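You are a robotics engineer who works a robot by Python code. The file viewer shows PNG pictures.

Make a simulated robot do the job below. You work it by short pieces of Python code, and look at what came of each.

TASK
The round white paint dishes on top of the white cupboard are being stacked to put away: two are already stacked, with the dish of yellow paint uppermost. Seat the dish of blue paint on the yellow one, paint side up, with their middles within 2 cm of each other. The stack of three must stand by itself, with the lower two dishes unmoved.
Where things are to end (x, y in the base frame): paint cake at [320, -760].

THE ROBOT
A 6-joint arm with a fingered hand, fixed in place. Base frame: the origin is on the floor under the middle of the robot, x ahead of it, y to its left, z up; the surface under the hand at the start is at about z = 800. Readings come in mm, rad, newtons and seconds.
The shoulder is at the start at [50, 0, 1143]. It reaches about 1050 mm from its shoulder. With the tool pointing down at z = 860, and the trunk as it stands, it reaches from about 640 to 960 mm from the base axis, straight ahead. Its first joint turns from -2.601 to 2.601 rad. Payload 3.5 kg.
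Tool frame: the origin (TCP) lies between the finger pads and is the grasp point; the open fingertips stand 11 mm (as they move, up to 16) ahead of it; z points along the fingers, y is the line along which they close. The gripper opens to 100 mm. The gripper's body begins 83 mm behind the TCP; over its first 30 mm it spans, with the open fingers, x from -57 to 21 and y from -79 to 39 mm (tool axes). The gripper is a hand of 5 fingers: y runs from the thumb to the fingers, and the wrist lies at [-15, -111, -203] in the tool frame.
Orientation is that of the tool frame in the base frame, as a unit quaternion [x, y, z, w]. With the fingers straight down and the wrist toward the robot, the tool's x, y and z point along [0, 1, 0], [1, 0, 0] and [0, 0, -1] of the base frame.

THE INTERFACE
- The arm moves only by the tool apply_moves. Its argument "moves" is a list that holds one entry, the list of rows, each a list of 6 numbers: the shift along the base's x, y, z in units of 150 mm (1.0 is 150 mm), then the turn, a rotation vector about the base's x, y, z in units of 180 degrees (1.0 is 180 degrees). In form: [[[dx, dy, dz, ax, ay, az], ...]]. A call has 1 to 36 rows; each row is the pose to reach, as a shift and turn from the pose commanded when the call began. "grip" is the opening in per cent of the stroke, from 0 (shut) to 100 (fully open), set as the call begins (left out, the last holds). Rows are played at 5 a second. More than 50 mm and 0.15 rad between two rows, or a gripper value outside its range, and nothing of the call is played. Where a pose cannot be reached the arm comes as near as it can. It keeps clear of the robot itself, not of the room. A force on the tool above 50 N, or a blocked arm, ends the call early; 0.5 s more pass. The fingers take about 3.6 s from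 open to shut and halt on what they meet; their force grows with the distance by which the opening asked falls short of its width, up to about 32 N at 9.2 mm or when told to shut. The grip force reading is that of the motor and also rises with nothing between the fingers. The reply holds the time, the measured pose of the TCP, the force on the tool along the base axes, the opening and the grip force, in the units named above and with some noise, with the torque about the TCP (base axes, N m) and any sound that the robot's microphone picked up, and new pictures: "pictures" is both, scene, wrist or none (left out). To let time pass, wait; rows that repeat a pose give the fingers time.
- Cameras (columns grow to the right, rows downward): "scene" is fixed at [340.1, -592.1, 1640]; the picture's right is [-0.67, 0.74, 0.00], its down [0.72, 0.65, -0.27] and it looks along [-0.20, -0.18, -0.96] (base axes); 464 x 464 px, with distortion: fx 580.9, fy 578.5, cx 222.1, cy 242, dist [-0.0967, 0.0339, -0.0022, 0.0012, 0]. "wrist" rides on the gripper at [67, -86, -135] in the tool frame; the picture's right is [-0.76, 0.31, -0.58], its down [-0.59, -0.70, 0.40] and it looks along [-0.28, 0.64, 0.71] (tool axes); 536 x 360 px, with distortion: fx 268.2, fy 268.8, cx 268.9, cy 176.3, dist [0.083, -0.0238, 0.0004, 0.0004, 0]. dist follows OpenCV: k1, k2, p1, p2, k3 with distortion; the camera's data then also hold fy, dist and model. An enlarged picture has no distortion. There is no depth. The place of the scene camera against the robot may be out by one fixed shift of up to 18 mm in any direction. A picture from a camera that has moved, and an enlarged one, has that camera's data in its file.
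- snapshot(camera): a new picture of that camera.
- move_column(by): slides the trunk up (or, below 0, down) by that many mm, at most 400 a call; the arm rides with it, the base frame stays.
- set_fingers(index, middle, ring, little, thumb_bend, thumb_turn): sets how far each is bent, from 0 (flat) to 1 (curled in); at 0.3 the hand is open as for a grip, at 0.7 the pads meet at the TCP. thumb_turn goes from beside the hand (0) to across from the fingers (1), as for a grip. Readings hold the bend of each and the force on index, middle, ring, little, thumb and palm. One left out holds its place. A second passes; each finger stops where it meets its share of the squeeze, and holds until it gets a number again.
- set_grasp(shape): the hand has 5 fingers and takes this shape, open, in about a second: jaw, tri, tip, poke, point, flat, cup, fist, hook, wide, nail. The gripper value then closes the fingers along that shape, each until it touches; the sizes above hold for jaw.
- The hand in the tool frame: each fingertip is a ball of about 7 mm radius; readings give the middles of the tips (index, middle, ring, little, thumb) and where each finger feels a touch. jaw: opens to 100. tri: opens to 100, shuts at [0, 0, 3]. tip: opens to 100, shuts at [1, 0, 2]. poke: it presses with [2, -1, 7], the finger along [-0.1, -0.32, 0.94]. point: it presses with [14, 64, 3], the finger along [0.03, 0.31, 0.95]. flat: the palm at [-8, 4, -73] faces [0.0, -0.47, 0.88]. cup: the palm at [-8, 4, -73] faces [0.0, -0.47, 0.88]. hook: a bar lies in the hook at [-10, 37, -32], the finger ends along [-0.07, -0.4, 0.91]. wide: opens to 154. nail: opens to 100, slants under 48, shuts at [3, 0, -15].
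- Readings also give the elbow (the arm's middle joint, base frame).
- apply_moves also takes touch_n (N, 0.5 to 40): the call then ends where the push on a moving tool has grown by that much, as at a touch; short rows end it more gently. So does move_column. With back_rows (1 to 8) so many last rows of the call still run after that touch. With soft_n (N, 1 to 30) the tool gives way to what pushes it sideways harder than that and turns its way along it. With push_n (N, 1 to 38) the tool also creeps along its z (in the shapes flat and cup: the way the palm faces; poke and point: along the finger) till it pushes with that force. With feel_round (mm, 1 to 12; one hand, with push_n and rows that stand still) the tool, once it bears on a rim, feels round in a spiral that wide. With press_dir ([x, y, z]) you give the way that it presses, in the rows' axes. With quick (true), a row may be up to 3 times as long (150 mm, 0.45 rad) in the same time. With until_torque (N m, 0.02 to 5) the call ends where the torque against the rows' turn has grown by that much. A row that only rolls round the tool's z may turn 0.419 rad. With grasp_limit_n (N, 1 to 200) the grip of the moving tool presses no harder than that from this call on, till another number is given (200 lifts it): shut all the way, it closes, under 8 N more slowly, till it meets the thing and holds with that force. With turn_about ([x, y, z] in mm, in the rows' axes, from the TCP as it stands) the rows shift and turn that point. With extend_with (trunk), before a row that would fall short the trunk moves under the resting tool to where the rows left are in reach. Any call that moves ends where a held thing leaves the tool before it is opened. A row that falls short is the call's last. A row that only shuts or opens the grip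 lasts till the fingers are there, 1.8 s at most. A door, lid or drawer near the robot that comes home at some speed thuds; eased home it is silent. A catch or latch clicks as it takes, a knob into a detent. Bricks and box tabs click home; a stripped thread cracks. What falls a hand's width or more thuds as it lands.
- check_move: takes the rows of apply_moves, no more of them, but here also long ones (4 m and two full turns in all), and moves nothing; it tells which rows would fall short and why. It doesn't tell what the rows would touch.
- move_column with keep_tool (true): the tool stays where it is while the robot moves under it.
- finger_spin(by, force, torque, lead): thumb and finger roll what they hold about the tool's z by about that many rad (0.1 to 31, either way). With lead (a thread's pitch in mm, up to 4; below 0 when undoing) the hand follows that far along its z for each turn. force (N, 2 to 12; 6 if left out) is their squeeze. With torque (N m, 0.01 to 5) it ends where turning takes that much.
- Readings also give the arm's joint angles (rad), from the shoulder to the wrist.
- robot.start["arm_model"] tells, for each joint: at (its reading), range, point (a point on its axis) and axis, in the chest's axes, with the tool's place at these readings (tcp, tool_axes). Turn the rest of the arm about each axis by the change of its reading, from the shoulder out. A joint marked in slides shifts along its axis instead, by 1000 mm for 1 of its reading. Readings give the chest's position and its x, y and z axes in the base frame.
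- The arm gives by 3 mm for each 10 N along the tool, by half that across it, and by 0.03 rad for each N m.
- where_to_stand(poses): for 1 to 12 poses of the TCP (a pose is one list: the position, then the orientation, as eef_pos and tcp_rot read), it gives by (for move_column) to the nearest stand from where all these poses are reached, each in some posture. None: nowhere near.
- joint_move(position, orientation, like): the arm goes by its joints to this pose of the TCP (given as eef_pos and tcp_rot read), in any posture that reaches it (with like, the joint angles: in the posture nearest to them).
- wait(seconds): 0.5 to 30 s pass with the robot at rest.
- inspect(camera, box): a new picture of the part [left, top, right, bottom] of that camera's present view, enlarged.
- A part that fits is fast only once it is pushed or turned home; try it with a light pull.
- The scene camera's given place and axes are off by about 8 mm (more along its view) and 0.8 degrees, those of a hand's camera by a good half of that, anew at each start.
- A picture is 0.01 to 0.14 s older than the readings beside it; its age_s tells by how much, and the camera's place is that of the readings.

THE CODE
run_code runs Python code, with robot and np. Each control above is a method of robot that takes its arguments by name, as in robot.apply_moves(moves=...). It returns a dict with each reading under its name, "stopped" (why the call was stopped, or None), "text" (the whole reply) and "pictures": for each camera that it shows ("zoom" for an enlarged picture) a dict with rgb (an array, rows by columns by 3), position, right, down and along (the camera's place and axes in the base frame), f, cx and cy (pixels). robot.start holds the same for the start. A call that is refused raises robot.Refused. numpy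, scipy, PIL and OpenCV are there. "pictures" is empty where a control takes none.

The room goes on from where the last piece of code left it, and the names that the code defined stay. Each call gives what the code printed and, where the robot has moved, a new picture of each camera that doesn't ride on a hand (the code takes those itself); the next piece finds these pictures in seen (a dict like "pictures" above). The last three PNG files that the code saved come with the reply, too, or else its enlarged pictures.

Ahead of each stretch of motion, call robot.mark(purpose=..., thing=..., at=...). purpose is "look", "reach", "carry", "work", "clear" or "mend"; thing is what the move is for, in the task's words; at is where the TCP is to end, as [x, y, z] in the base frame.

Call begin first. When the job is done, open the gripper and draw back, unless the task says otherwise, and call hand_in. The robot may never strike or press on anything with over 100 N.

Request:
begin()

```text
The code runs in /workdir/runs/start0.
time: 0.0
eef_pos: [122.1, -524.0, 954.2]
tcp_rot: [0.707, 0.707, 0.0, -0.001]
wrist_force: [-0.5, 0.7, 0.6]
wrist_torque: [0.01, 0.0, 0.01]
width: 99.9
grip_force: 0.1
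shape: jaw
bend: [0.3, 0.3, 0.3, 0.3, 0.3, 0.98]
finger forces: [0.0, 0.1, 0.0, 0.0, 0.0, 0.0]
fingertips: [[6.6, 54.9, 0.3], [-10.6, 56.7, 3.8], [-27.7, 56.6, -0.1], [-42.4, 52.9, -20.9], [-0.2, -58.6, 2.4]]
joint angles: [1.642, 1.599, 0.0, 0.059, 0.646, -1.635, -1.613]
elbow: [17.2, -438.6, 1153.9]
trunk travel left (down, up): [-638.0, 72.0]
chest position: [-0.6, -0.7, 1142.9]
chest axes: [[1.0, 0.0004, 0.0006], [-0.0004, 1.0, 0.0006], [-0.0006, -0.0006, 1.0]]
at 0 s; pictures: scene
```

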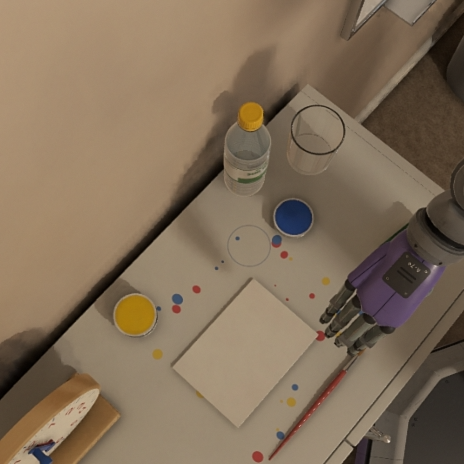

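```python
import numpy as np, cv2
from PIL import Image
print({k:v for k,v in robot.start.items() if k not in('pictures','text')})
for k,p in robot.start['pictures'].items():
    print(k,{a:b for a,b in p.items() if a!='rgb'})
s=robot.snapshot(camera='scene')
w=robot.snapshot(camera='wrist')
print({a:b for a,b in w['pictures']['wrist'].items() if a!='rgb'})
Image.fromarray(w['pictures']['wrist']['rgb']).resize((1072,720),Image.LANCZOS).save('w0.png')
zb=robot.inspect(camera='scene',box=[255,180,335,260])
zy=robot.inspect(camera='scene',box=[95,275,175,355])
for n,z in (('zb',zb),('zy',zy)):
    p=z['pictures']['zoom'];print({a:b for a,b in p.items() if a!='rgb'},p['rgb'].shape)
    Image.fromarray(p['rgb']).save(n+'.png')
```

```text
{'stopped': None, 'time': 0.0, 'eef_pos': [122.1, -524.0, 954.2], 'tcp_rot': [0.707, 0.707, 0.0, -0.001], 'wrist_force': [-0.5, 0.7, 0.6], 'wrist_torque': [0.01, 0.0, 0.01], 'width': 99.9, 'grip_force': 0.1, 'shape': 'jaw', 'bend': [0.3, 0.3, 0.3, 0.3, 0.3, 0.98], 'finger forces': [0.0, 0.1, 0.0, 0.0, 0.0, 0.0], 'fingertips': [[6.6, 54.9, 0.3], [-10.6, 56.7, 3.8], [-27.7, 56.6, -0.1], [-42.4, 52.9, -20.9], [-0.2, -58.6, 2.4]], 'joint angles': [1.642, 1.599, 0.0, 0.059, 0.646, -1.635, -1.613], 'elbow': [17.2, -438.6, 1153.9], 'trunk travel left (down, up)': [-638.0, 72.0], 'chest position': [-0.6, -0.7, 1142.9], 'chest axes': [[1.0, 0.0004, 0.0006], [-0.0004, 1.0, 0.0006], [-0.0006, -0.0006, 1.0]], 'arm_model': {'at': [1.64288, 1.59802, 0.0, 0.05899, 0.64542, -1.63625, -1.61234], 'range': [[-2.56563, 2.56563], [0.66323, 2.40855], [0.0, 0.0], [0.0, 0.33161], [-2.86234, 2.86234], [-2.00713, 2.00713], [-3.00197, 3.00197]], 'point': [[50.6, 0.6, -129.7], [50.7, 0.7, 0.3], [24.8, -358.2, 10.3], [19.1, -437.0, 12.5], [19.1, -437.0, 12.5], [11.9, -536.7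, 15.3], [51.0, -536.7, -36.6]], 'axis': [[-0.0006, -0.0006, -1.0], [-0.9974, 0.072, 0.0006], [0.0, 0.0, 0.0], [-0.072, -0.997, 0.0279], [-0.072, -0.997, 0.0279], [-0.7984, 0.0408, -0.6008], [0.6013, -0.0002, -0.799]], 'slides': [False, False, False, True, False, False, False], 'tcp': [123.0, -521.7, -187.7], 'tool_axes': [[-0.0005, 1.0, -0.0006], [1.0, 0.0005, -0.0007], [-0.0007, -0.0006, -1.0]]}}
scene {'position': array([ 340.1, -592.1, 1640. ]), 'right': array([-0.6696,  0.7427,  0.    ]), 'down': array([ 0.7157,  0.6452, -0.2674]), 'along': array([-0.1986, -0.179 , -0.9636]), 'f': 580.9, 'cx': 222.1, 'cy': 242.0, 'fy': 578.5, 'dist': array([-0.0967,  0.0339, -0.0022,  0.0012,  0.    ]), 'model': 'radial', 'age_s': 0.102}
wrist {'position': array([  36. , -458.2, 1088.2]), 'right': array([ 0.3054, -0.7571,  0.5777]), 'down': array([-0.7018, -0.589 , -0.4008]), 'along': array([ 0.6436, -0.2829, -0.7111]), 'f': 268.2, 'cx': 268.9, 'cy': 176.3, 'fy': 268.8, 'dist': array([ 0.083 , -0.0238,  0.0004,  0.0004,  0.    ]), 'model': 'radial', 'age_s': 0.024}
{'position': array([  36. , -458.2, 1088.2]), 'right': array([ 0.3054, -0.7571,  0.5777]), 'down': array([-0.7018, -0.589 , -0.4008]), 'along': array([ 0.6436, -0.2829, -0.7111]), 'f': 268.2, 'cx': 268.9, 'cy': 176.3, 'fy': 268.8, 'dist': array([ 0.083 , -0.0238,  0.0004,  0.0004,  0.    ]), 'model': 'radial', 'age_s': 0.024}
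{'position': array([ 340.1, -592.1, 1640. ]), 'right': array([-0.6696,  0.7427,  0.    ]), 'down': array([ 0.7157,  0.6452, -0.2674]), 'along': array([-0.1986, -0.179 , -0.9636]), 'f': 3342.7, 'cx': -188.8, 'cy': 359.3, 'age_s': 0.102} (464, 464, 3)
{'position': array([ 340.1, -592.1, 1640. ]), 'right': array([-0.6696,  0.7427,  0.    ]), 'down': array([ 0.7157,  0.6452, -0.2674]), 'along': array([-0.1986, -0.179 , -0.9636]), 'f': 3306.9, 'cx': 731.8, 'cy': -189.1, 'age_s': 0.102} (464, 464, 3)
at 0 s; pictures: w0.png, zb.png, zy.png
```

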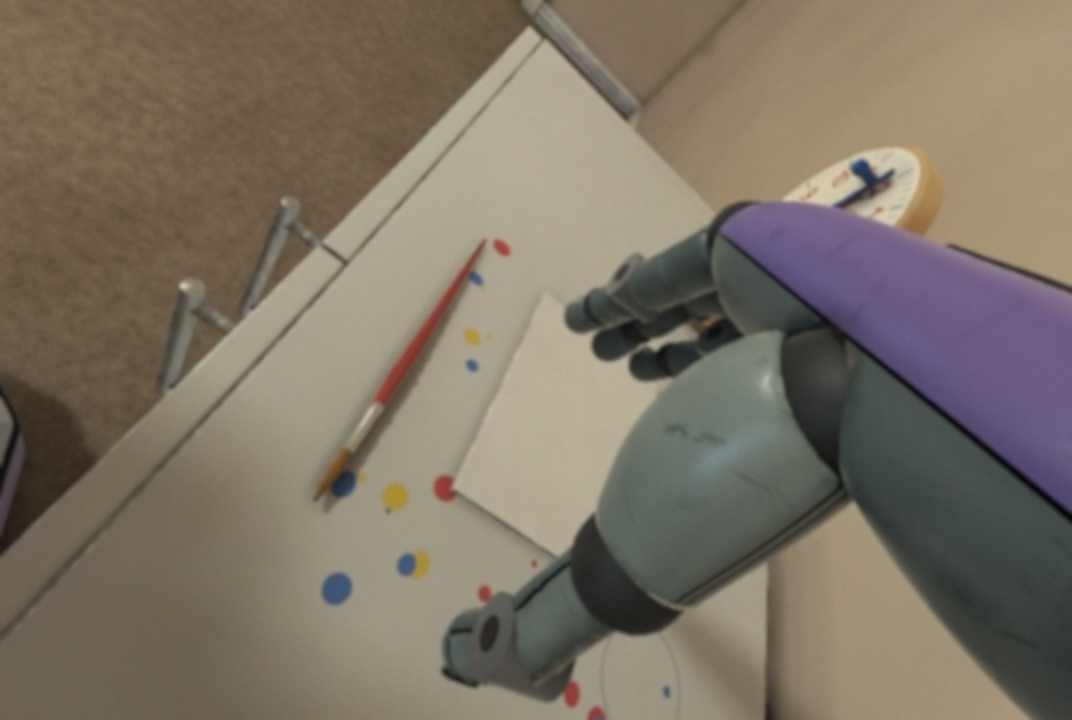

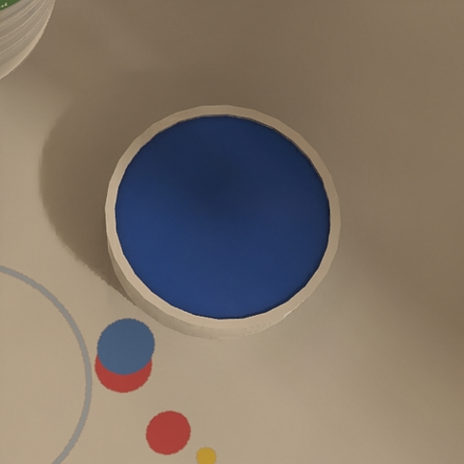

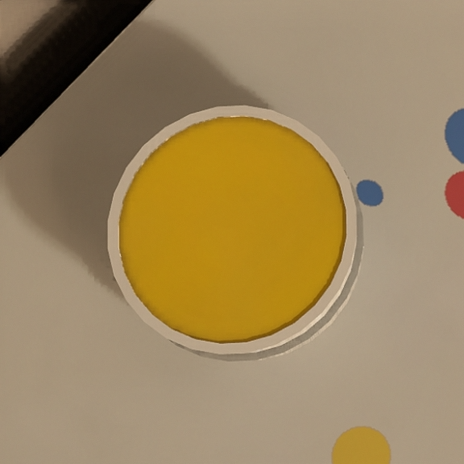

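```python
from scipy.spatial.transform import Rotation as R
from scipy.optimize import least_squares
def ray(p,u,v):
    K=np.array([[p['f'],0,p['cx']],[0,p.get('fy',p['f']),p['cy']],[0,0,1.]])
    d=p.get('dist',None)
    n=cv2.undistortPoints(np.array([[[u,v]]],float),K,None if d is None else np.array(d,float))[0,0]
    r=n[0]*np.array(p['right'])+n[1]*np.array(p['down'])+np.array(p['along'])
    return r/np.linalg.norm(r)
def hit(p,u,v,z):
    r=ray(p,u,v);o=np.array(p['position']);return o+r*(z-o[2])/r[2]
def proj(p,X):
    X=np.atleast_2d(X).astype(float)-np.array(p['position'])
    c=np.stack([X@np.array(p['right']),X@np.array(p['down']),X@np.array(p['along'])],1)
    K=np.array([[p['f'],0,p['cx']],[0,p.get('fy',p['f']),p['cy']],[0,0,1.]])
    d=p.get('dist',None)
    return cv2.projectPoints(c,np.zeros(3),np.zeros(3),K,np.zeros(5) if d is None else np.array(d,float))[0][:,0]
def tri(obs):
    A=np.zeros((3,3));b=np.zeros(3)
    for p,u,v in obs:
        r=ray(p,u,v);M=np.eye(3)-np.outer(r,r);A+=M;b+=M@np.array(p['position'])
    X=np.linalg.solve(A,b)
    return X,[np.linalg.norm(np.cross(X-np.array(p['position']),ray(p,u,v))) for p,u,v in obs]
S0=s['pictures']['scene'];W0=w['pictures']['wrist'];ZB=zb['pictures']['zoom'];ZY=zy['pictures']['zoom']
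np.set_printoptions(precision=2,suppress=True,linewidth=150)
for z in (800,810,820,830,840):
    print(z,'blue',hit(ZB,223,217,z),np.linalg.norm(hit(ZB,105,217,z)-hit(ZB,341,217,z)),'yel',hit(ZY,232.5,229.5,z),np.linalg.norm(hit(ZY,108,230,z)-hit(ZY,357,230,z)))
for n,a,b in [('red',(257.5,457),(502/2,247/2)),('red2',(321,336),(446/2,488/2)),('yel',(291.5,402),(472/2,337/2)),('blue',(295,387),(472/2,365/2)),('blue in ring',(237.5,238),(667/2,692/2)),('red s',(312,296),(485/2,594/2)),('red',(284,255),(572/2,693/2))]:
    print(n,tri([(S0,*a),(W0,b[0]-.25,b[1]-.25)]))
print('bottle',hit(S0,244,177,800),'glass',hit(S0,309,154,800))
print('back edge',hit(S0,308,85,800),hit(S0,75,320,800))
Image.fromarray(S0['rgb']).resize((1160,1160),Image.LANCZOS).save('s0.png')
z=robot.inspect(camera='scene',box=[205,85,365,245]);Z1=z['pictures']['zoom'];Image.fromarray(Z1['rgb']).resize((928,928),Image.LANCZOS).save('z1.png')
z=robot.inspect(camera='scene',box=[294,190,464,360]);Z2=z['pictures']['zoom'];Image.fromarray(Z2['rgb']).resize((928,928),Image.LANCZOS).save('z2.png')
```

```text
800 blue [  65.26 -693.52  800.  ] 62.28034851101557 yel [ 334.29 -768.5   800.  ] 63.40776029556274
810 blue [  68.53 -692.31  810.  ] 61.53891579064633 yel [ 334.36 -766.4   810.  ] 62.65290600632989
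820 blue [  71.8  -691.11  820.  ] 60.797483070277046 yel [ 334.43 -764.3   820.  ] 61.89805171709691
830 blue [  75.07 -689.9   830.  ] 60.05605034990789 yel [ 334.49 -762.2   830.  ] 61.1431974278641
840 blue [  78.35 -688.69  840.  ] 59.31461762953853 yel [ 334.56 -760.1   840.  ] 60.388343138631086
red (array([ 363.66, -506.5 ,  799.73]), [np.float64(1.619988012099963), np.float64(1.6199880120999322)])
red2 (array([ 172.96, -551.12,  794.16]), [np.float64(4.711486908388281), np.float64(4.7114869083882)])
yel (array([ 274.78, -520.84,  796.  ]), [np.float64(2.7070204554896655), np.float64(2.7070204554895967)])
blue (array([ 255.4 , -530.62,  795.53]), [np.float64(2.6635109976439537), np.float64(2.663510997644013)])
blue in ring (array([ 140.98, -739.24,  800.34]), [np.float64(6.957103170601454), np.float64(6.95710317060143)])
red s (array([ 134.45, -599.33,  793.84]), [np.float64(5.982233636255515), np.float64(5.982233636255396)])
red (array([ 113.7 , -670.48,  797.58]), [np.float64(6.994554592135773), np.float64(6.99455459213568)])
bottle [  66.28 -793.22  800.  ] glass [ -31.49 -743.18  800.  ]
back edge [-125.7  -822.93  800.  ] [ 398.98 -828.1   800.  ]
at 0 s; pictures: s0.png, z1.png, z2.png
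```

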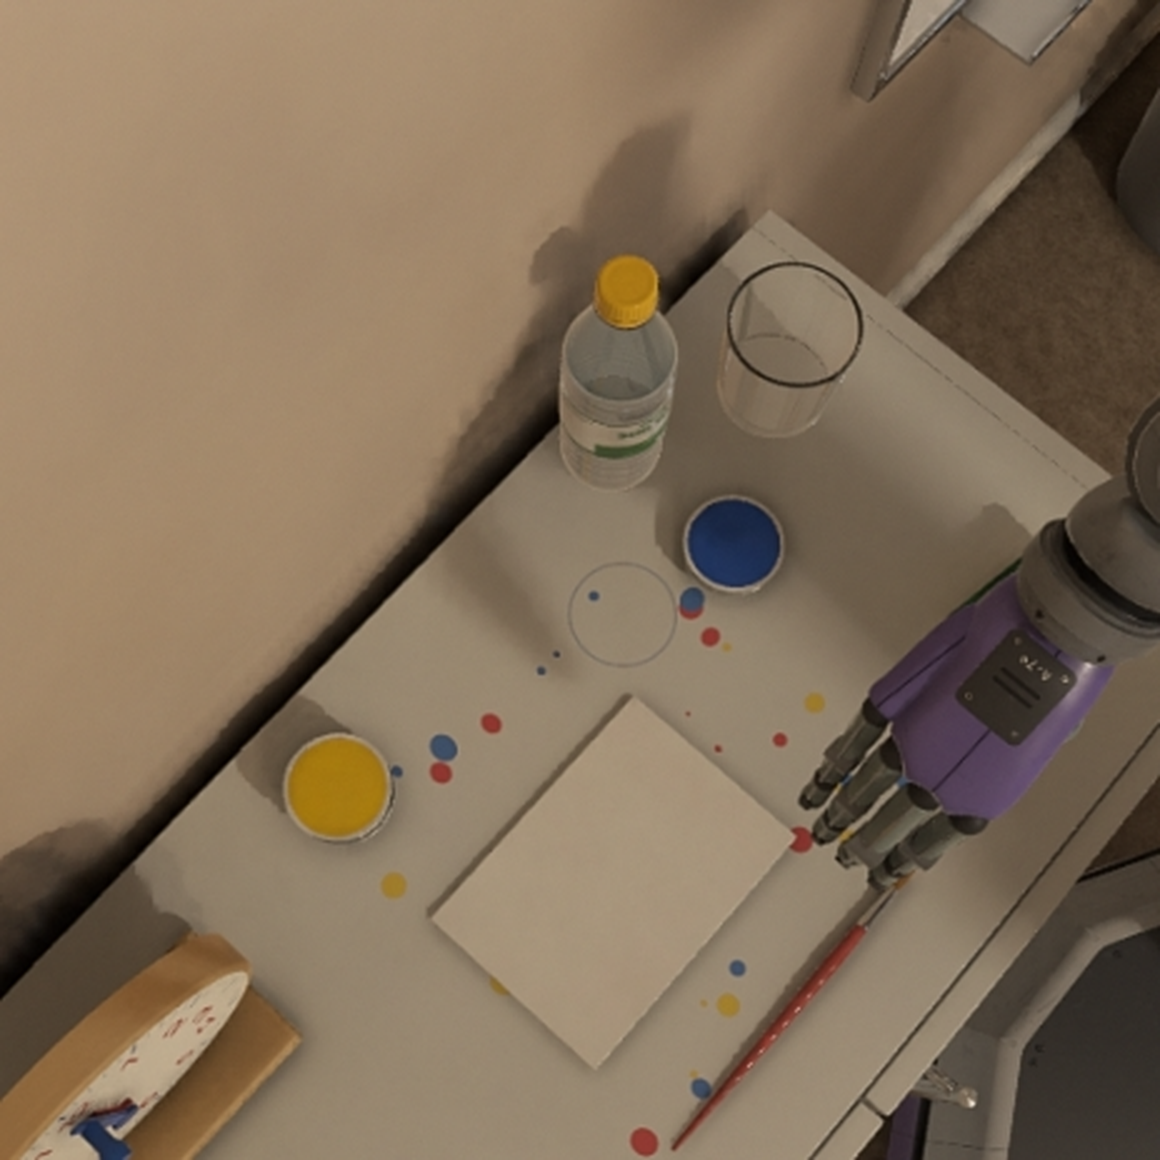

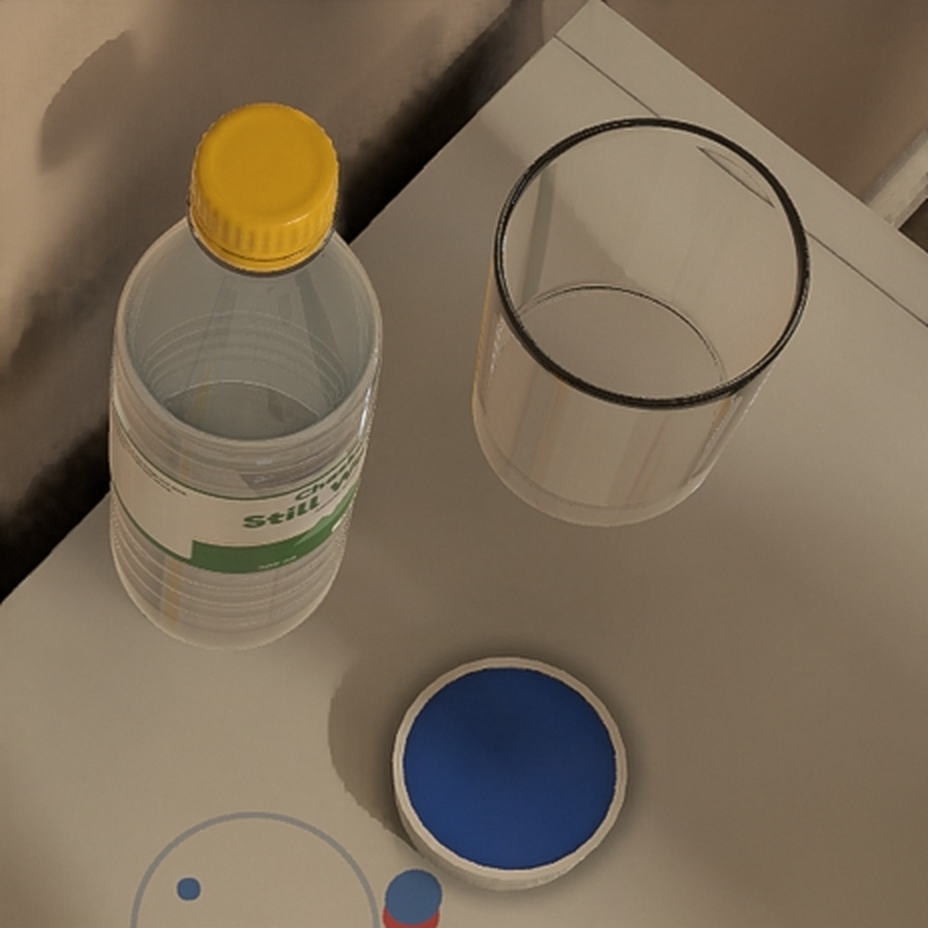

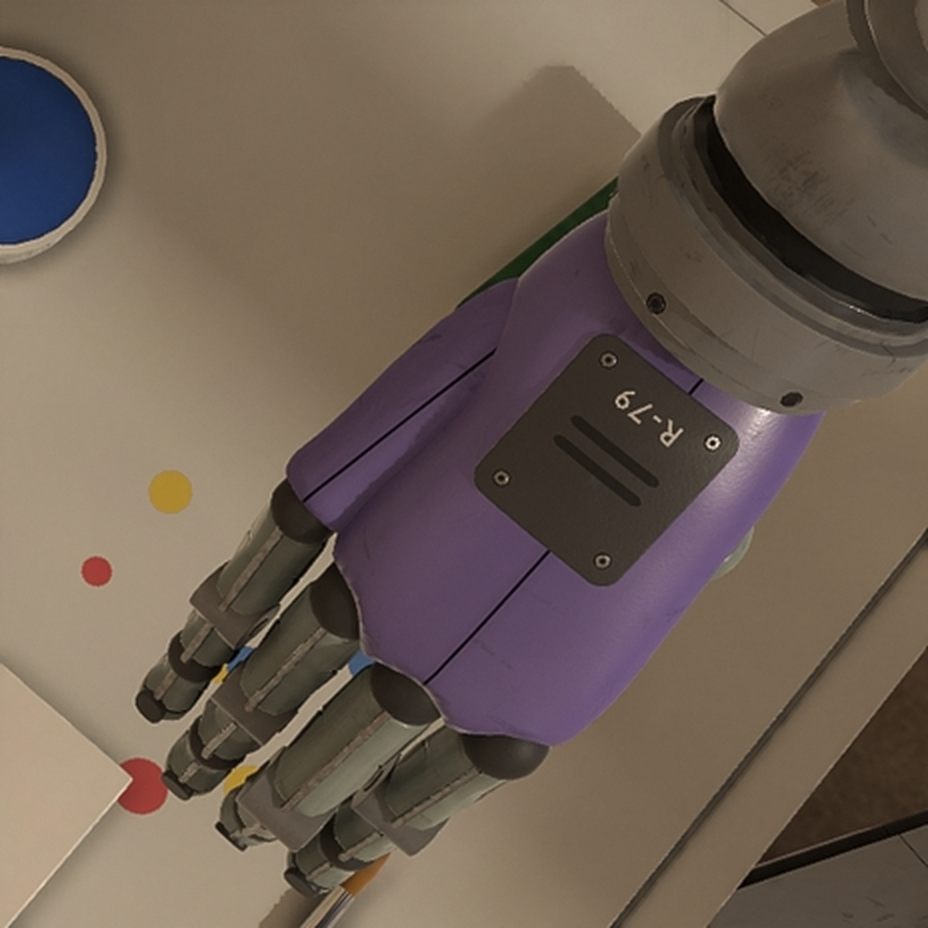

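```python
def pose(r): return np.array(r['eef_pos'],float),R.from_quat(r['tcp_rot'])
st=robot.start
P0,R0=pose(st)
tips=P0+R0.apply(np.array(st['fingertips']))
print(tips)
def overlay(p,pts,name,sc=2,rad=7):
    im=cv2.resize(p['rgb'],None,fx=sc,fy=sc,interpolation=cv2.INTER_CUBIC)
    im=np.clip(255*(im/255.)**0.75,0,255).astype(np.uint8)
    for X in pts:
        u=proj(p,X)[0];d=(X-np.array(p['position']))@np.array(p['along'])
        c=(int((u[0]+.5)*sc),int((u[1]+.5)*sc))
        cv2.circle(im,c,max(1,int(rad*p['f']/d*sc)),(255,0,0),1);cv2.circle(im,c,1,(255,0,0),-1)
    Image.fromarray(im).save(name)
ZT=robot.inspect(camera='scene',box=[305,290,385,370])['pictures']['zoom']
overlay(ZT,tips,'t1.png')
overlay(W0,tips,'t2.png')
ZW=robot.inspect(camera='wrist',box=[260,110,360,210])['pictures']['zoom']
overlay(ZW,tips,'t3.png')
```

```text
[[ 177.   -517.4   953.83]
 [ 178.79 -534.59  950.3 ]
 [ 178.7  -551.7   954.18]
 [ 175.03 -566.43  974.97]
 [  63.5  -524.2   951.88]]
at 0 s; pictures: t1.png, t2.png, t3.png
```

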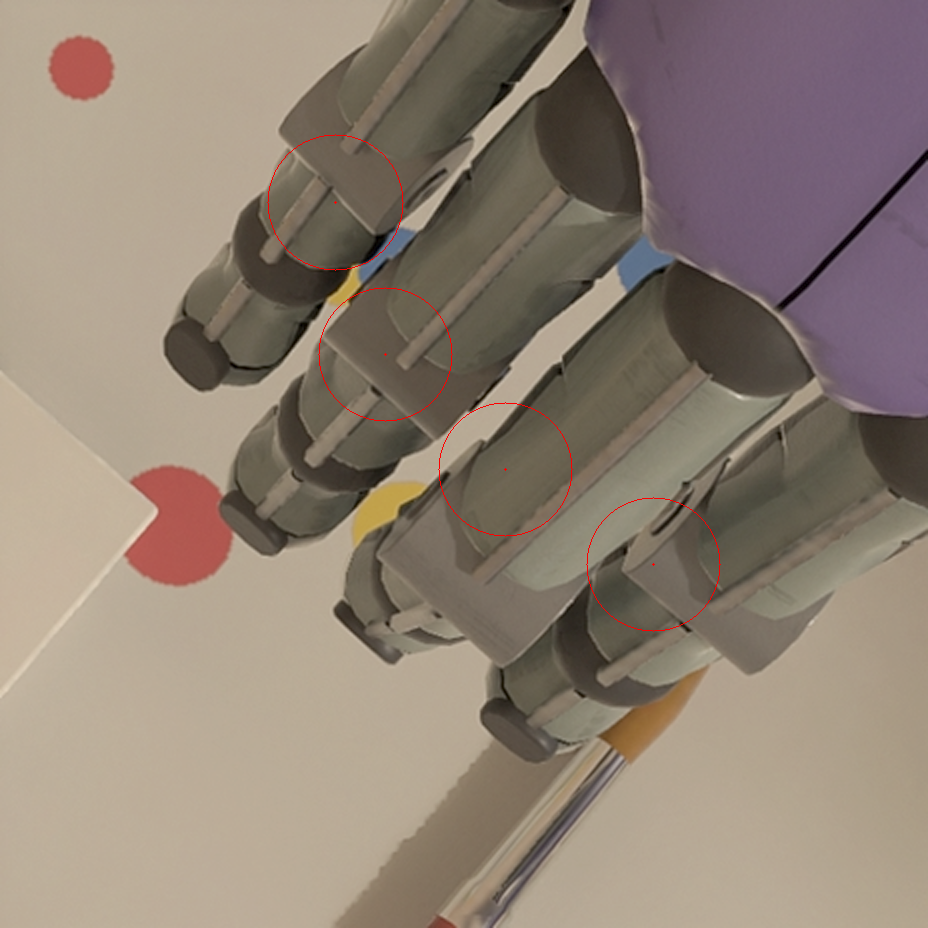

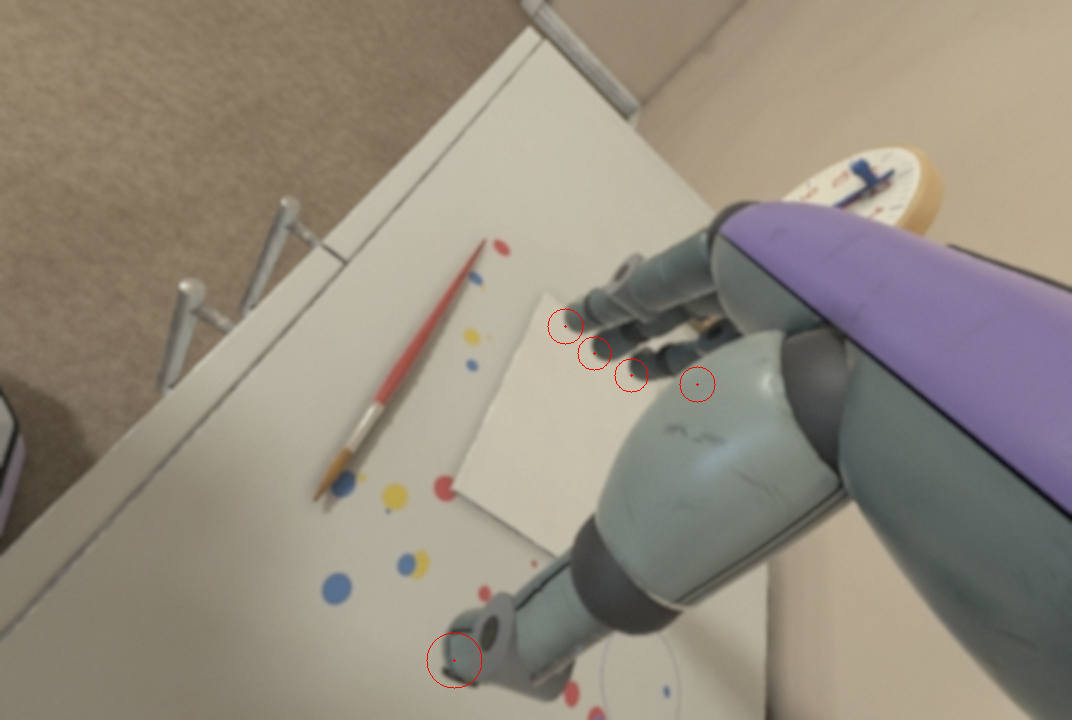

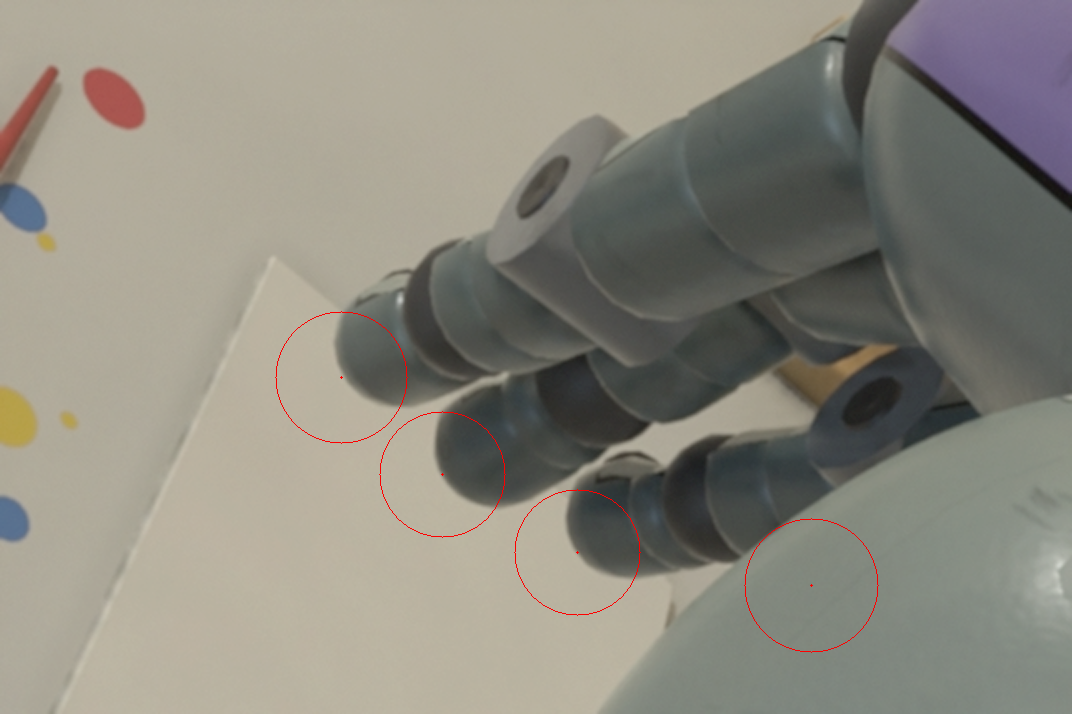

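```python
ZTh=robot.inspect(camera='wrist',box=[190,285,302,360])['pictures']['zoom']
overlay(ZTh,tips[4:],'t1.png')
ZWa=robot.inspect(camera='wrist',box=[130,220,310,340])['pictures']['zoom']
overlay(ZWa,[],'t2.png')
ZSa=robot.inspect(camera='scene',box=[200,220,340,360])['pictures']['zoom']
overlay(ZSa,[],'t3.png')
```

```text
at 0 s; pictures: t1.png, t2.png, t3.png
```

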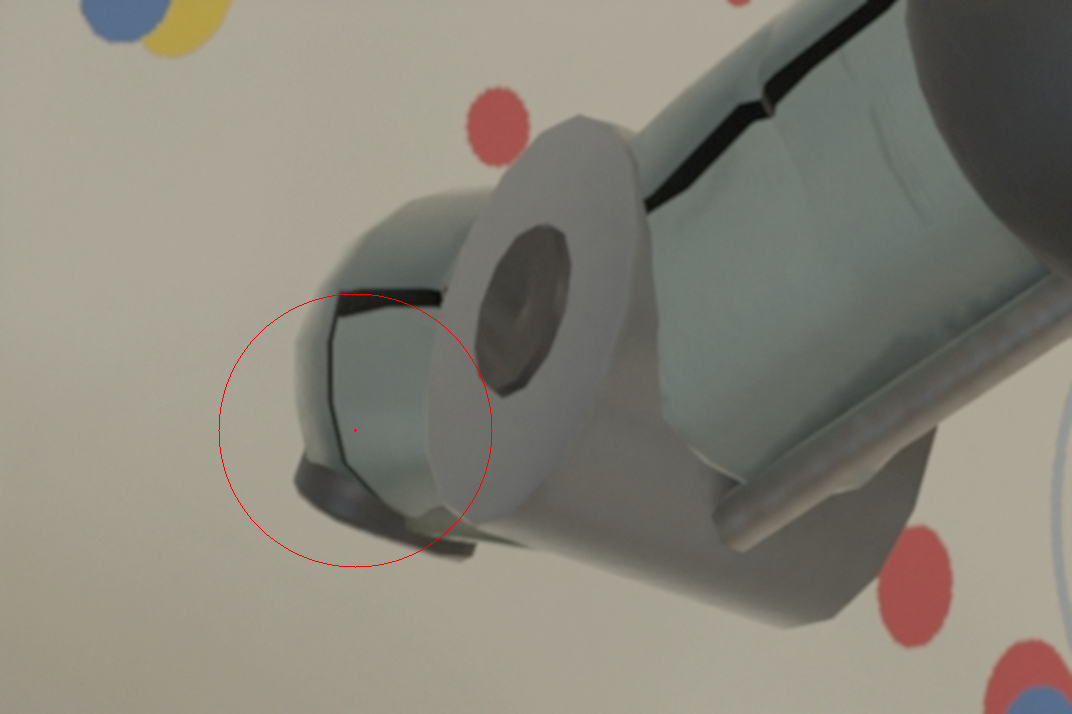

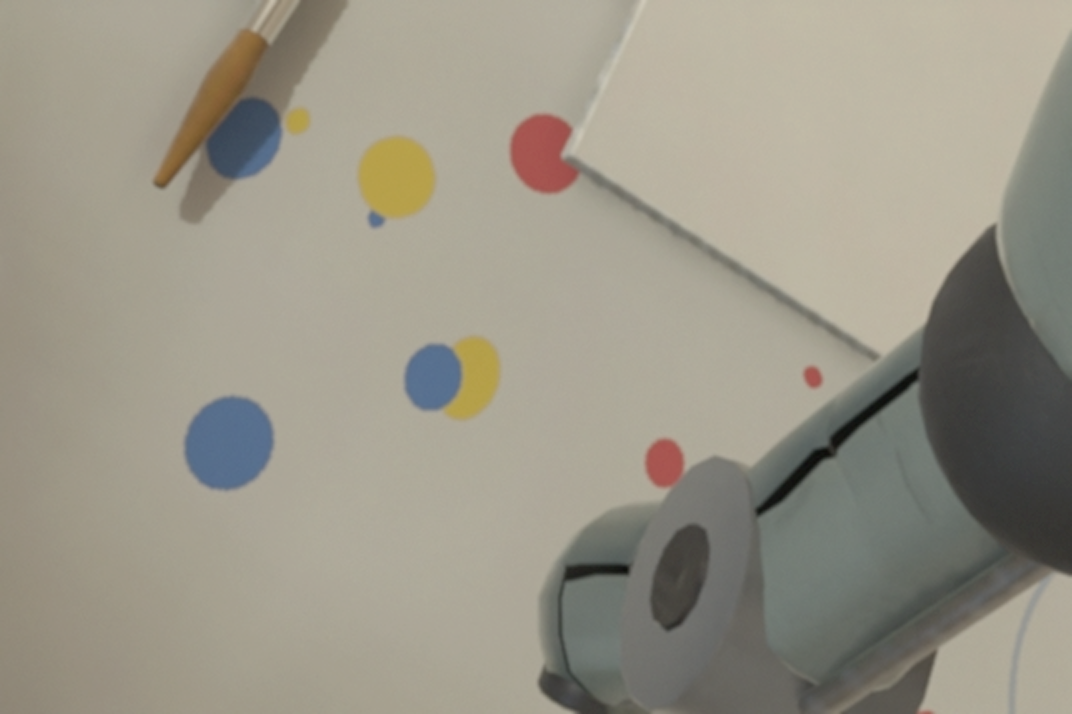

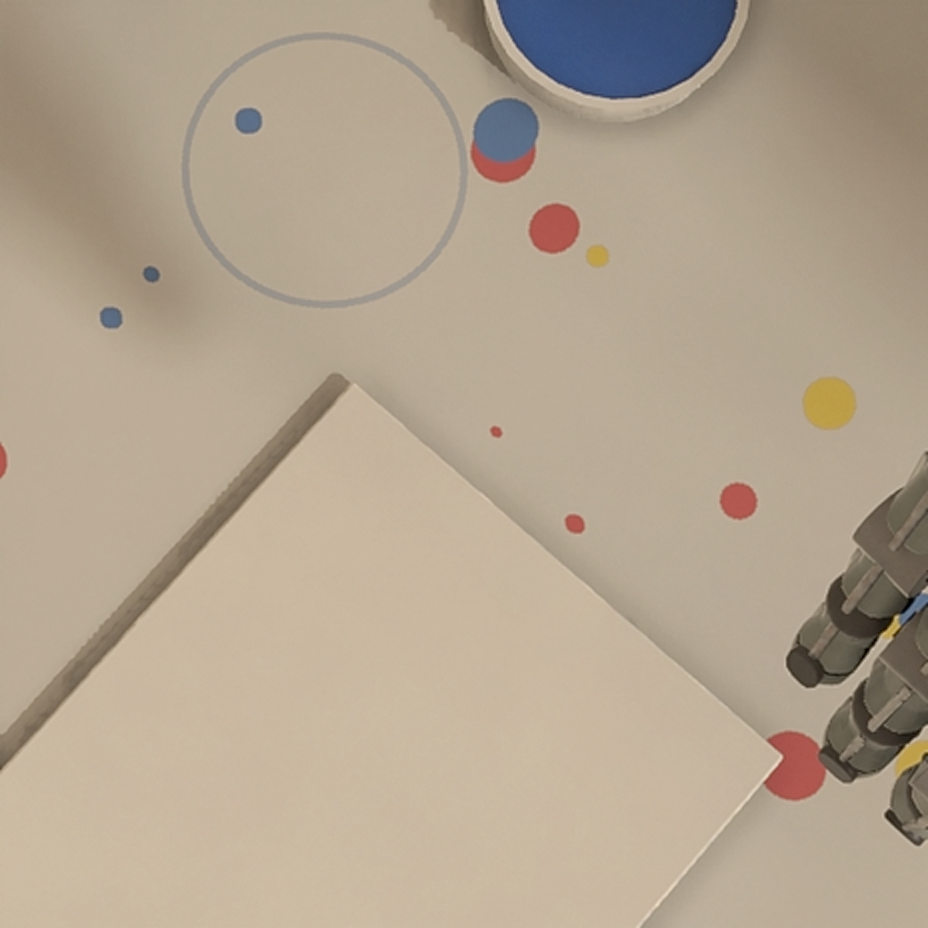

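```python
def h2(u,v): return (u/2-.25,v/2-.25)
def corr(p,kind,x,Rt=None):
    q=dict(p)
    if kind=='s': dt=x[0:3];dR=R.from_rotvec(x[3:6])
    else: dt=Rt.apply(x[6:9]);dR=R.from_rotvec(Rt.apply(x[9:12]))
    q['position']=np.array(p['position'])+dt
    for k in('right','down','along'): q[k]=dR.apply(p[k])
    return q
def blob(p,u,v,rad=40,th=28):
    im=cv2.GaussianBlur(p['rgb'],(3,3),0).astype(float);c=im[int(round(v)),int(round(u))]
    m=(np.linalg.norm(im-c,axis=2)<th).astype(np.uint8)
    n,l,stt,cen=cv2.connectedComponentsWithStats(m);return tuple(cen[l[int(round(v)),int(round(u))]])
ZSb=robot.inspect(camera='scene',box=[235,374,325,464])['pictures']['zoom']
def via(p,u,v,q): return proj(q,hit(p,u,v,800))[0]
ZWb=robot.inspect(camera='wrist',box=[270,290,375,360])['pictures']['zoom']
spots={
'r1':[(ZSb,'s',None,blob(ZSb,*via(S0,257.5,457,ZSb))),(ZW,'w',R0,h2(114,98))],
'y1':[(ZSb,'s',None,blob(ZSb,*via(S0,291.5,402,ZSb))),(ZW,'w',R0,h2(8,416))],
'b1':[(ZSb,'s',None,blob(ZSb,*via(S0,295,387,ZSb))),(ZW,'w',R0,h2(8,519))],
'r2':[(ZSa,'s',None,h2(792,765)),(ZWa,'w',R0,h2(546,153))],
'r3':[(ZSa,'s',None,h2(738,500)),(ZWa,'w',R0,h2(664,462))],
'r4':[(ZSa,'s',None,h2(574.5,523.5)),(ZWa,'w',R0,h2(812.5,376.5))],
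'r5':[(ZSa,'s',None,h2(554,228)),(ZTh,'w',R0,h2(915,586))],
'b2':[(ZSa,'s',None,h2(248,120)),(ZWb,'w',R0,blob(ZWb,*via(W0,333.3,345.8,ZWb)))],
}
tipobs=[(ZW,'w',R0,h2(400,341),tips[0]),(ZW,'w',R0,h2(498,444),tips[1]),(ZW,'w',R0,h2(629,515),tips[2]),(ZTh,'w',R0,h2(458,362),tips[4]),
(ZT,'s',None,h2(550,690),tips[0]),(ZT,'s',None,h2(408,588),tips[1]),(ZT,'s',None,h2(290,478),tips[2]),(ZT,'s',None,h2(234,322),tips[3])]
def BA(spots,tipobs,tipsig=1.0):
    names=list(spots)
    x0=np.r_[np.zeros(12),800,np.concatenate([hit(spots[n][0][0],*spots[n][0][3],800)[:2] for n in names])]
    def f(x):
        r=[x[0:3]/11,x[3:6]/0.009,x[6:9]/3.5,x[9:12]/0.005,[(x[12]-800)/8]]
        for i,n in enumerate(names):
            X=np.r_[x[13+2*i:15+2*i],x[12]]
            for p,k,Rt,uv in spots[n]:
                q=corr(p,k,x,Rt);d=np.linalg.norm(X-q['position'])
                r.append((proj(q,X)[0]-uv)/q['f']*d/0.5)
        for p,k,Rt,uv,X in tipobs:
            q=corr(p,k,x,Rt);d=np.linalg.norm(X-q['position'])
            r.append((proj(q,X)[0]-uv)/q['f']*d/tipsig)
        return np.concatenate(r)
    o=least_squares(f,x0,x_scale=np.r_[[1]*3,[.001]*3,[1]*3,[.001]*3,np.ones(len(x0)-12)])
    print('scene',o.x[:3],np.degrees(o.x[3:6]),'wrist',o.x[6:9],np.degrees(o.x[9:12]),'table',o.x[12],'cost',o.cost)
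    return o
for sg in (100,1):
    o=BA(spots,tipobs,sg);x=o.x;T=x[12]
    print(o.fun[13:])
    print('blue',hit(corr(ZB,'s',x),223,217,T+15),'yel',hit(corr(ZY,'s',x),232.5,229.5,T+30))
    q=corr(Z1,'s',x)
    print('bottle',hit(q,*h2(228,540),T),'glass',hit(q,*h2(600,405),T))
    for h in (160,180,200,220): print(' cap',hit(q,*h2(266,160),T+h))
    for h in (80,100,120): print(' glassrim',hit(q,*h2(652,262),T+h))
```

```text
scene [-7.9  -1.91  9.08] [-0.02  0.31 -0.1 ] wrist [0.2  0.77 2.07] [ 0.17 -0.08 -0.05] table 805.9402699631423 cost 1.8616277040136862
[ 0.02  0.27 -0.01  0.36 -0.17 -0.02 -0.21  0.02 -0.16 -0.17 -0.2  -0.15  0.05 -0.17  0.02 -0.17  0.13  0.1   0.17  0.06  0.09 -0.07  0.08 -0.08
  0.02 -0.18 -0.05 -0.12  0.04  0.2   0.12  0.11 -0.05  0.03 -0.05  0.03 -0.04  0.04 -0.05  0.04  0.03 -0.02  0.02 -0.02  0.02 -0.02  0.03 -0.01]
blue [  56.12 -693.94  820.94] yel [ 321.9  -765.03  835.94]
bottle [  52.33 -795.09  805.94] glass [ -46.32 -745.25  805.94]
 cap [  29.75 -811.96  965.94]
 cap [  38.61 -805.58  985.94]
 cap [  47.46 -799.2  1005.94]
 cap [  56.32 -792.82 1025.94]
 glassrim [ -49.47 -746.16  885.94]
 glassrim [ -39.47 -742.17  905.94]
 glassrim [ -29.47 -738.19  925.94]
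scene [-10.34  -1.95   7.46] [ 0.08  0.37 -0.06] wrist [ 1.8  -3.26  4.96] [ 0.24 -0.07 -0.07] table 801.9254687621495 cost 4.060594830844529
[ 0.08  0.24  0.07  0.29 -0.15  0.01 -0.19  0.05 -0.15 -0.13 -0.18 -0.11  0.03 -0.08  0.02 -0.09  0.11  0.17  0.17  0.11  0.09 -0.04  0.09 -0.06
  0.02 -0.2  -0.06 -0.14  0.07  0.08  0.11  0.03 -0.41 -0.07 -0.28 -0.45  0.15  0.39 -0.01  0.2   0.25 -0.58 -0.22  0.18 -0.33 -0.31  0.15  0.53]
blue [  51.93 -693.15  816.93] yel [ 318.61 -764.2   831.93]
bottle [  48.26 -794.54  801.93] glass [ -50.79 -744.66  801.93]
 cap [  25.62 -811.88  961.93]
 cap [  34.49 -805.52  981.93]
 cap [  43.36 -799.17 1001.93]
 cap [  52.24 -792.81 1021.93]
 glassrim [ -53.99 -745.76  881.93]
 glassrim [ -43.96 -741.8   901.93]
 glassrim [ -33.94 -737.84  921.93]
at 0 s; pictures: 013_zoom.png, 014_zoom.png
```

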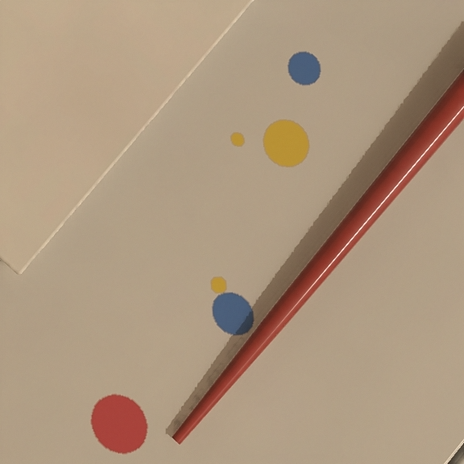

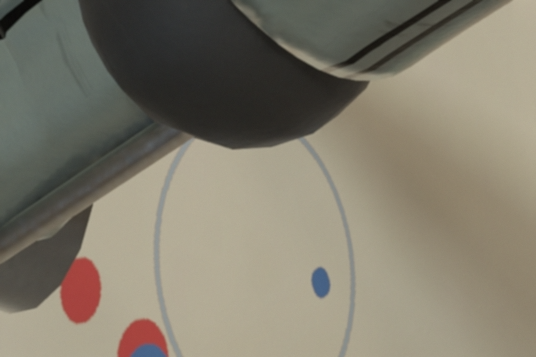

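```python
Rd=R.from_matrix(np.array([[0,1,0],[1,0,0],[0,0,-1.]]).T)
Rg=R.from_euler('x',-10,degrees=True)*Rd
def row(P,Rq,Pc,Rc): return list((np.array(P)-Pc)/150)+list((Rq*Rc.inv()).as_rotvec()/np.pi)
wp=[(52,-683,872),(52,-693,812),(55,-690,870),(319,-755,885),(319,-764,842),(319,-745,930),(290,-650,960)]
r=robot.check_move(moves=[[row(p,Rg,P0,R0) for p in wp]])
print(r['text'])
print(robot.where_to_stand(poses=[list(p)+list(Rg.as_quat()) for p in wp])['text'])
```

```text
every row is in reach
fingertips at the last pose, as now bent (base frame): [[345.0, -642.0, 959.0], [347.0, -660.0, 958.0], [347.0, -676.0, 965.0], [343.0, -687.0, 988.0], [232.0, -649.0, 957.0]]
by: 0.0
at 0 s; pictures: scene
```

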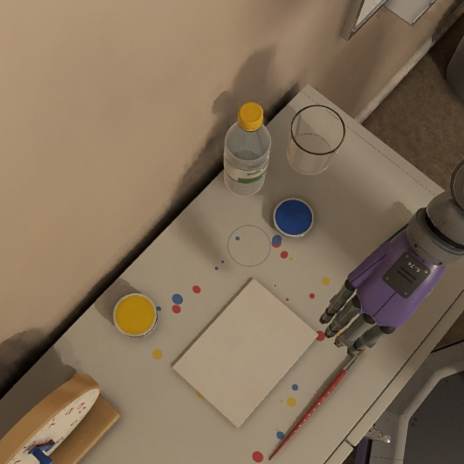

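```python
ZG=robot.inspect(camera='scene',box=[355,185,445,275])['pictures']['zoom']
overlay(ZG,[],'t1.png')
q=corr(Z2,'s',x)
for h in (0,30,60,100,150): print(h,hit(q,*h2(615,180),T+h),hit(q,*h2(460,303),T+h))
q=corr(W0,'w',x,R0)
for h in (0,50,100): print(h,[hit(q,u,359,T+h) for u in (0,100,200,300)])
```

```text
0 [ -65.43 -557.45  801.93] [  -6.39 -568.09  801.93]
30 [ -51.41 -558.75  831.93] [   5.54 -569.01  831.93]
60 [ -37.39 -560.05  861.93] [  17.47 -569.93  861.93]
100 [ -18.69 -561.78  901.93] [  33.37 -571.16  901.93]
150 [   4.68 -563.95  951.93] [  53.25 -572.7   951.93]
0 [array([  14.73, -446.7 ,  801.93]), array([  32.97, -501.54,  801.93]), array([  58.68, -577.91,  801.93]), array([  98.64, -690.14,  801.93])]
50 [array([  17.93, -448.43,  851.93]), array([  32.92, -493.51,  851.93]), array([  54.07, -556.31,  851.93]), array([  86.93, -648.59,  851.93])]
100 [array([  21.13, -450.15,  901.93]), array([  32.88, -485.49,  901.93]), array([  49.46, -534.72,  901.93]), array([  75.21, -607.05,  901.93])]
at 0 s; pictures: t1.png
```

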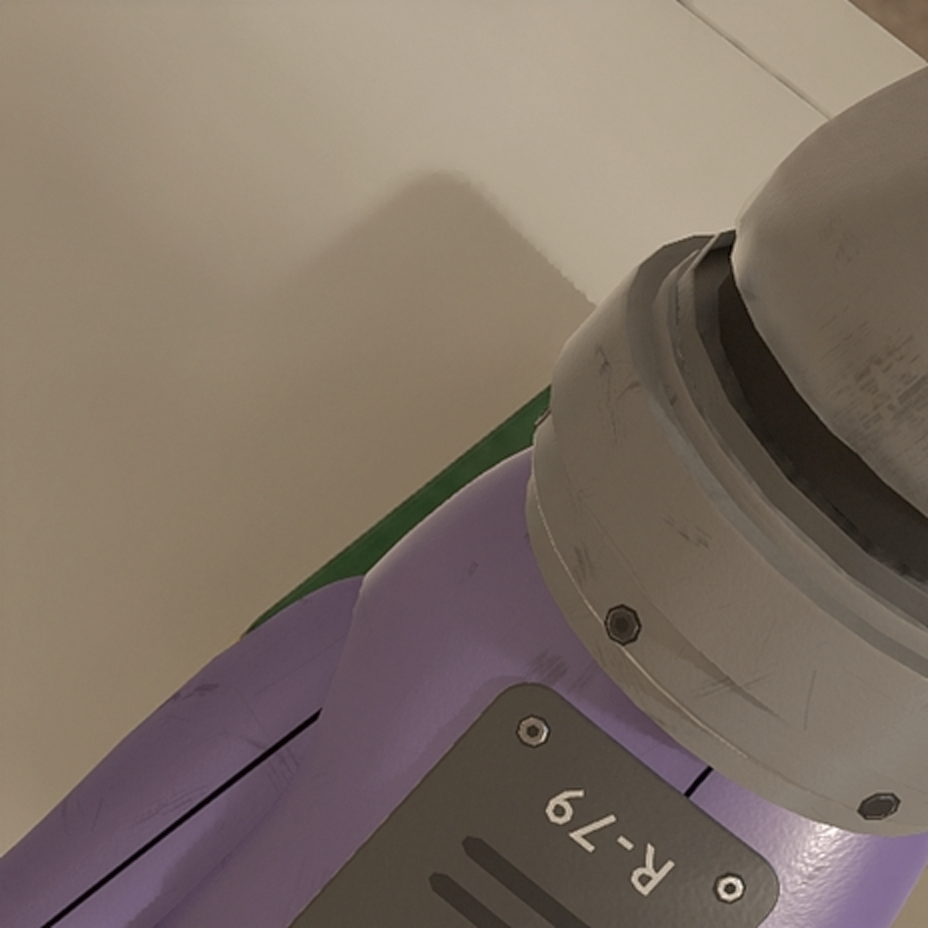

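```python
from scipy.spatial.transform import Slerp
from math import comb
Pc,Rc=P0.copy(),R0
def path(ctrl,Rend,n,ease=True):
    pts=np.array([Pc]+[np.array(c,float) for c in ctrl]);k=len(pts)-1
    tt=np.linspace(0,1,400)
    B=sum(comb(k,i)*(tt**i*(1-tt)**(k-i))[:,None]*pts[i] for i in range(k+1))
    L=np.r_[0,np.cumsum(np.linalg.norm(np.diff(B,axis=0),axis=1))]
    sl=Slerp([0,1],R.concatenate([Rc,Rend]))
    out=[]
    for i in range(1,n+1):
        t=i/n;a=(1-np.cos(np.pi*t))/2 if ease else t
        out.append((np.array([np.interp(a*L[-1],L,B[:,j]) for j in range(3)]),sl(min(a,1))))
    return out
def play(poses,**kw):
    global Pc,Rc
    r=robot.apply_moves(moves=[[[float(v) for v in row(p,q,Pc,Rc)] for p,q in poses]],**kw)
    if r['stopped']: Pc,Rc=pose(r)
    else: Pc,Rc=np.array(poses[-1][0],float),poses[-1][1]
    print(r['text']);return r
robot.mark(purpose='reach',thing='dish of blue paint',at=[52,-693,815])
r=robot.set_grasp(shape='tri');print(r['text'])
r1=play(path([(112,-650,948),(52,-684,866)],Rg,12),grip=82,pictures='both')
W1=r1['pictures']['wrist'];P1,R1=pose(r1)
tips1=P1+R1.apply(np.array(r1['fingertips']));print(tips1)
overlay(corr(W1,'w',x,R1),tips1,'t1.png')
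```

```text
time: 0.9
eef_pos: [122.1, -523.9, 954.2]
tcp_rot: [0.707, 0.707, 0.001, -0.001]
wrist_force: [0.9, 0.2, -0.7]
wrist_torque: [0.02, 0.03, 0.01]
width: 100.0
grip_force: 0.1
shape: tri
bend: [0.31, 0.3, 0.91, 0.92, 0.29, 0.98]
finger forces: [0.1, 0.1, 0.0, 0.0, 0.0, 0.0]
fingertips: [[9.6, 54.8, 0.0], [-8.1, 55.9, 3.5], [-24.0, -15.3, -35.0], [-34.3, -13.5, -41.7], [-0.2, -58.6, 2.4]]
joint angles: [1.642, 1.597, 0.0, 0.059, 0.646, -1.637, -1.613]
elbow: [19.9, -438.9, 1153.8]
trunk travel left (down, up): [-638.0, 72.0]
chest position: [-0.6, -0.7, 1142.9]
chest axes: [[1.0, 0.0, 0.0006], [0.0, 1.0, 0.0006], [-0.0006, -0.0006, 1.0]]
time: 4.3
eef_pos: [53.0, -681.5, 865.4]
tcp_rot: [0.703, 0.706, -0.06, 0.062]
wrist_force: [-0.5, 0.2, 0.9]
wrist_torque: [0.0, -0.03, 0.01]
width: 77.4
grip_force: 0.0
shape: tri
bend: [0.39, 0.37, 0.94, 0.96, 0.37, 0.98]
finger forces: [0.0, 0.0, 0.1, 0.1, 0.0, 0.0]
fingertips: [[8.8, 46.8, 1.2], [-9.1, 48.7, 4.7], [-23.8, -15.9, -41.5], [-32.6, -16.3, -49.0], [-0.4, -49.3, 2.7]]
joint angles: [1.733, 1.463, 0.0, 0.194, 0.67, -1.449, -1.874]
elbow: [-41.8, -560.2, 1080.4]
joints allow a turn about the tool's z of: [4.538, -1.396]
trunk travel left (down, up): [-638.0, 72.0]
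chest position: [-0.8, -1.1, 1142.9]
chest axes: [[1.0, 0.0, 0.0008], [0.0, 1.0, 0.0009], [-0.0008, -0.0009, 1.0]]
[[  99.77 -672.83  862.82]
 [ 101.75 -691.05  862.45]
 [  37.06 -697.88  910.33]
 [  36.67 -705.27  919.23]
 [   3.71 -682.58  862.69]]
at 4 s; pictures: scene, t1.png
```

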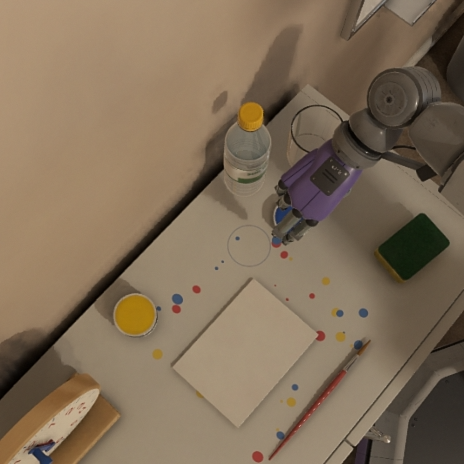

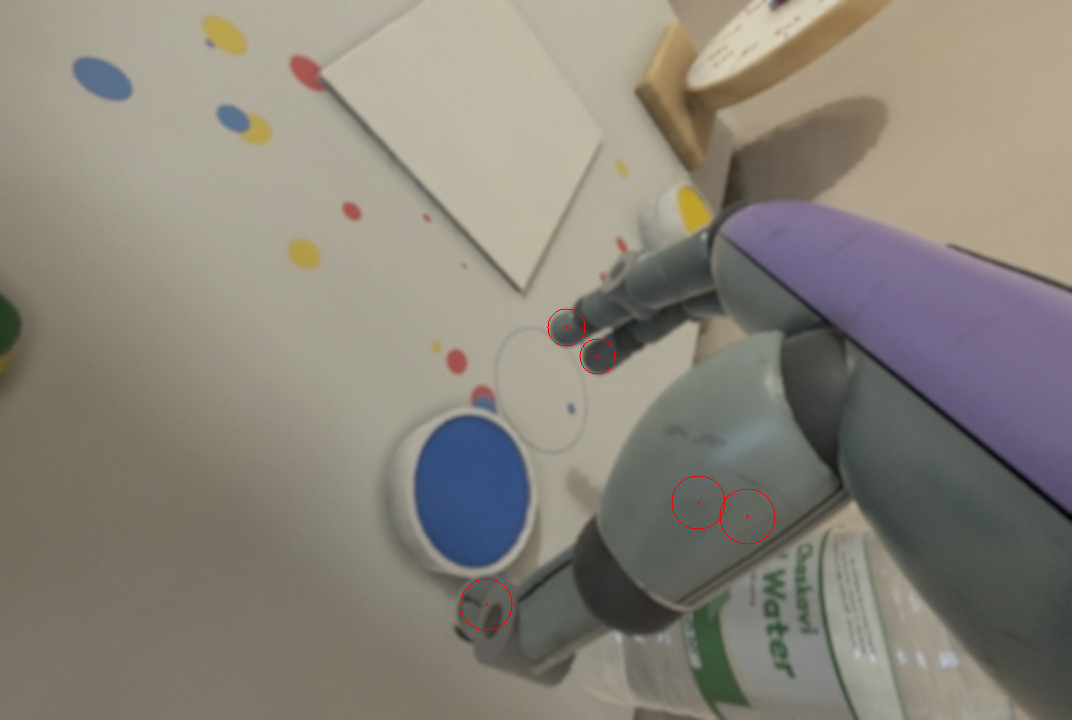

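```python
r=robot.snapshot(camera='wrist');print(r['text']);print(r.keys())
W1=r['pictures']['wrist'];print(W1['position'],r1['pictures']['wrist']['position'])
ZW1=robot.inspect(camera='wrist',box=[140,160,350,300])['pictures']['zoom'];print(ZW1['position'])
overlay(ZW1,[],'t1.png')
ZW1y=robot.inspect(camera='wrist',box=[290,80,380,140])['pictures']['zoom']
overlay(ZW1y,[],'t2.png')
ZS1=robot.inspect(camera='scene',box=[250,175,330,255])['pictures']['zoom']
overlay(corr(ZS1,'s',x),tips1[:2],'t3.png')
```

```text
taken
dict_keys(['stopped', 'text', 'taken', 'pictures'])
[ -33.5 -594.3  987.6] [ -33.5 -594.3  987.6]
[ -33.5 -594.3  987.6]
at 4 s; pictures: t1.png, t2.png, t3.png
```

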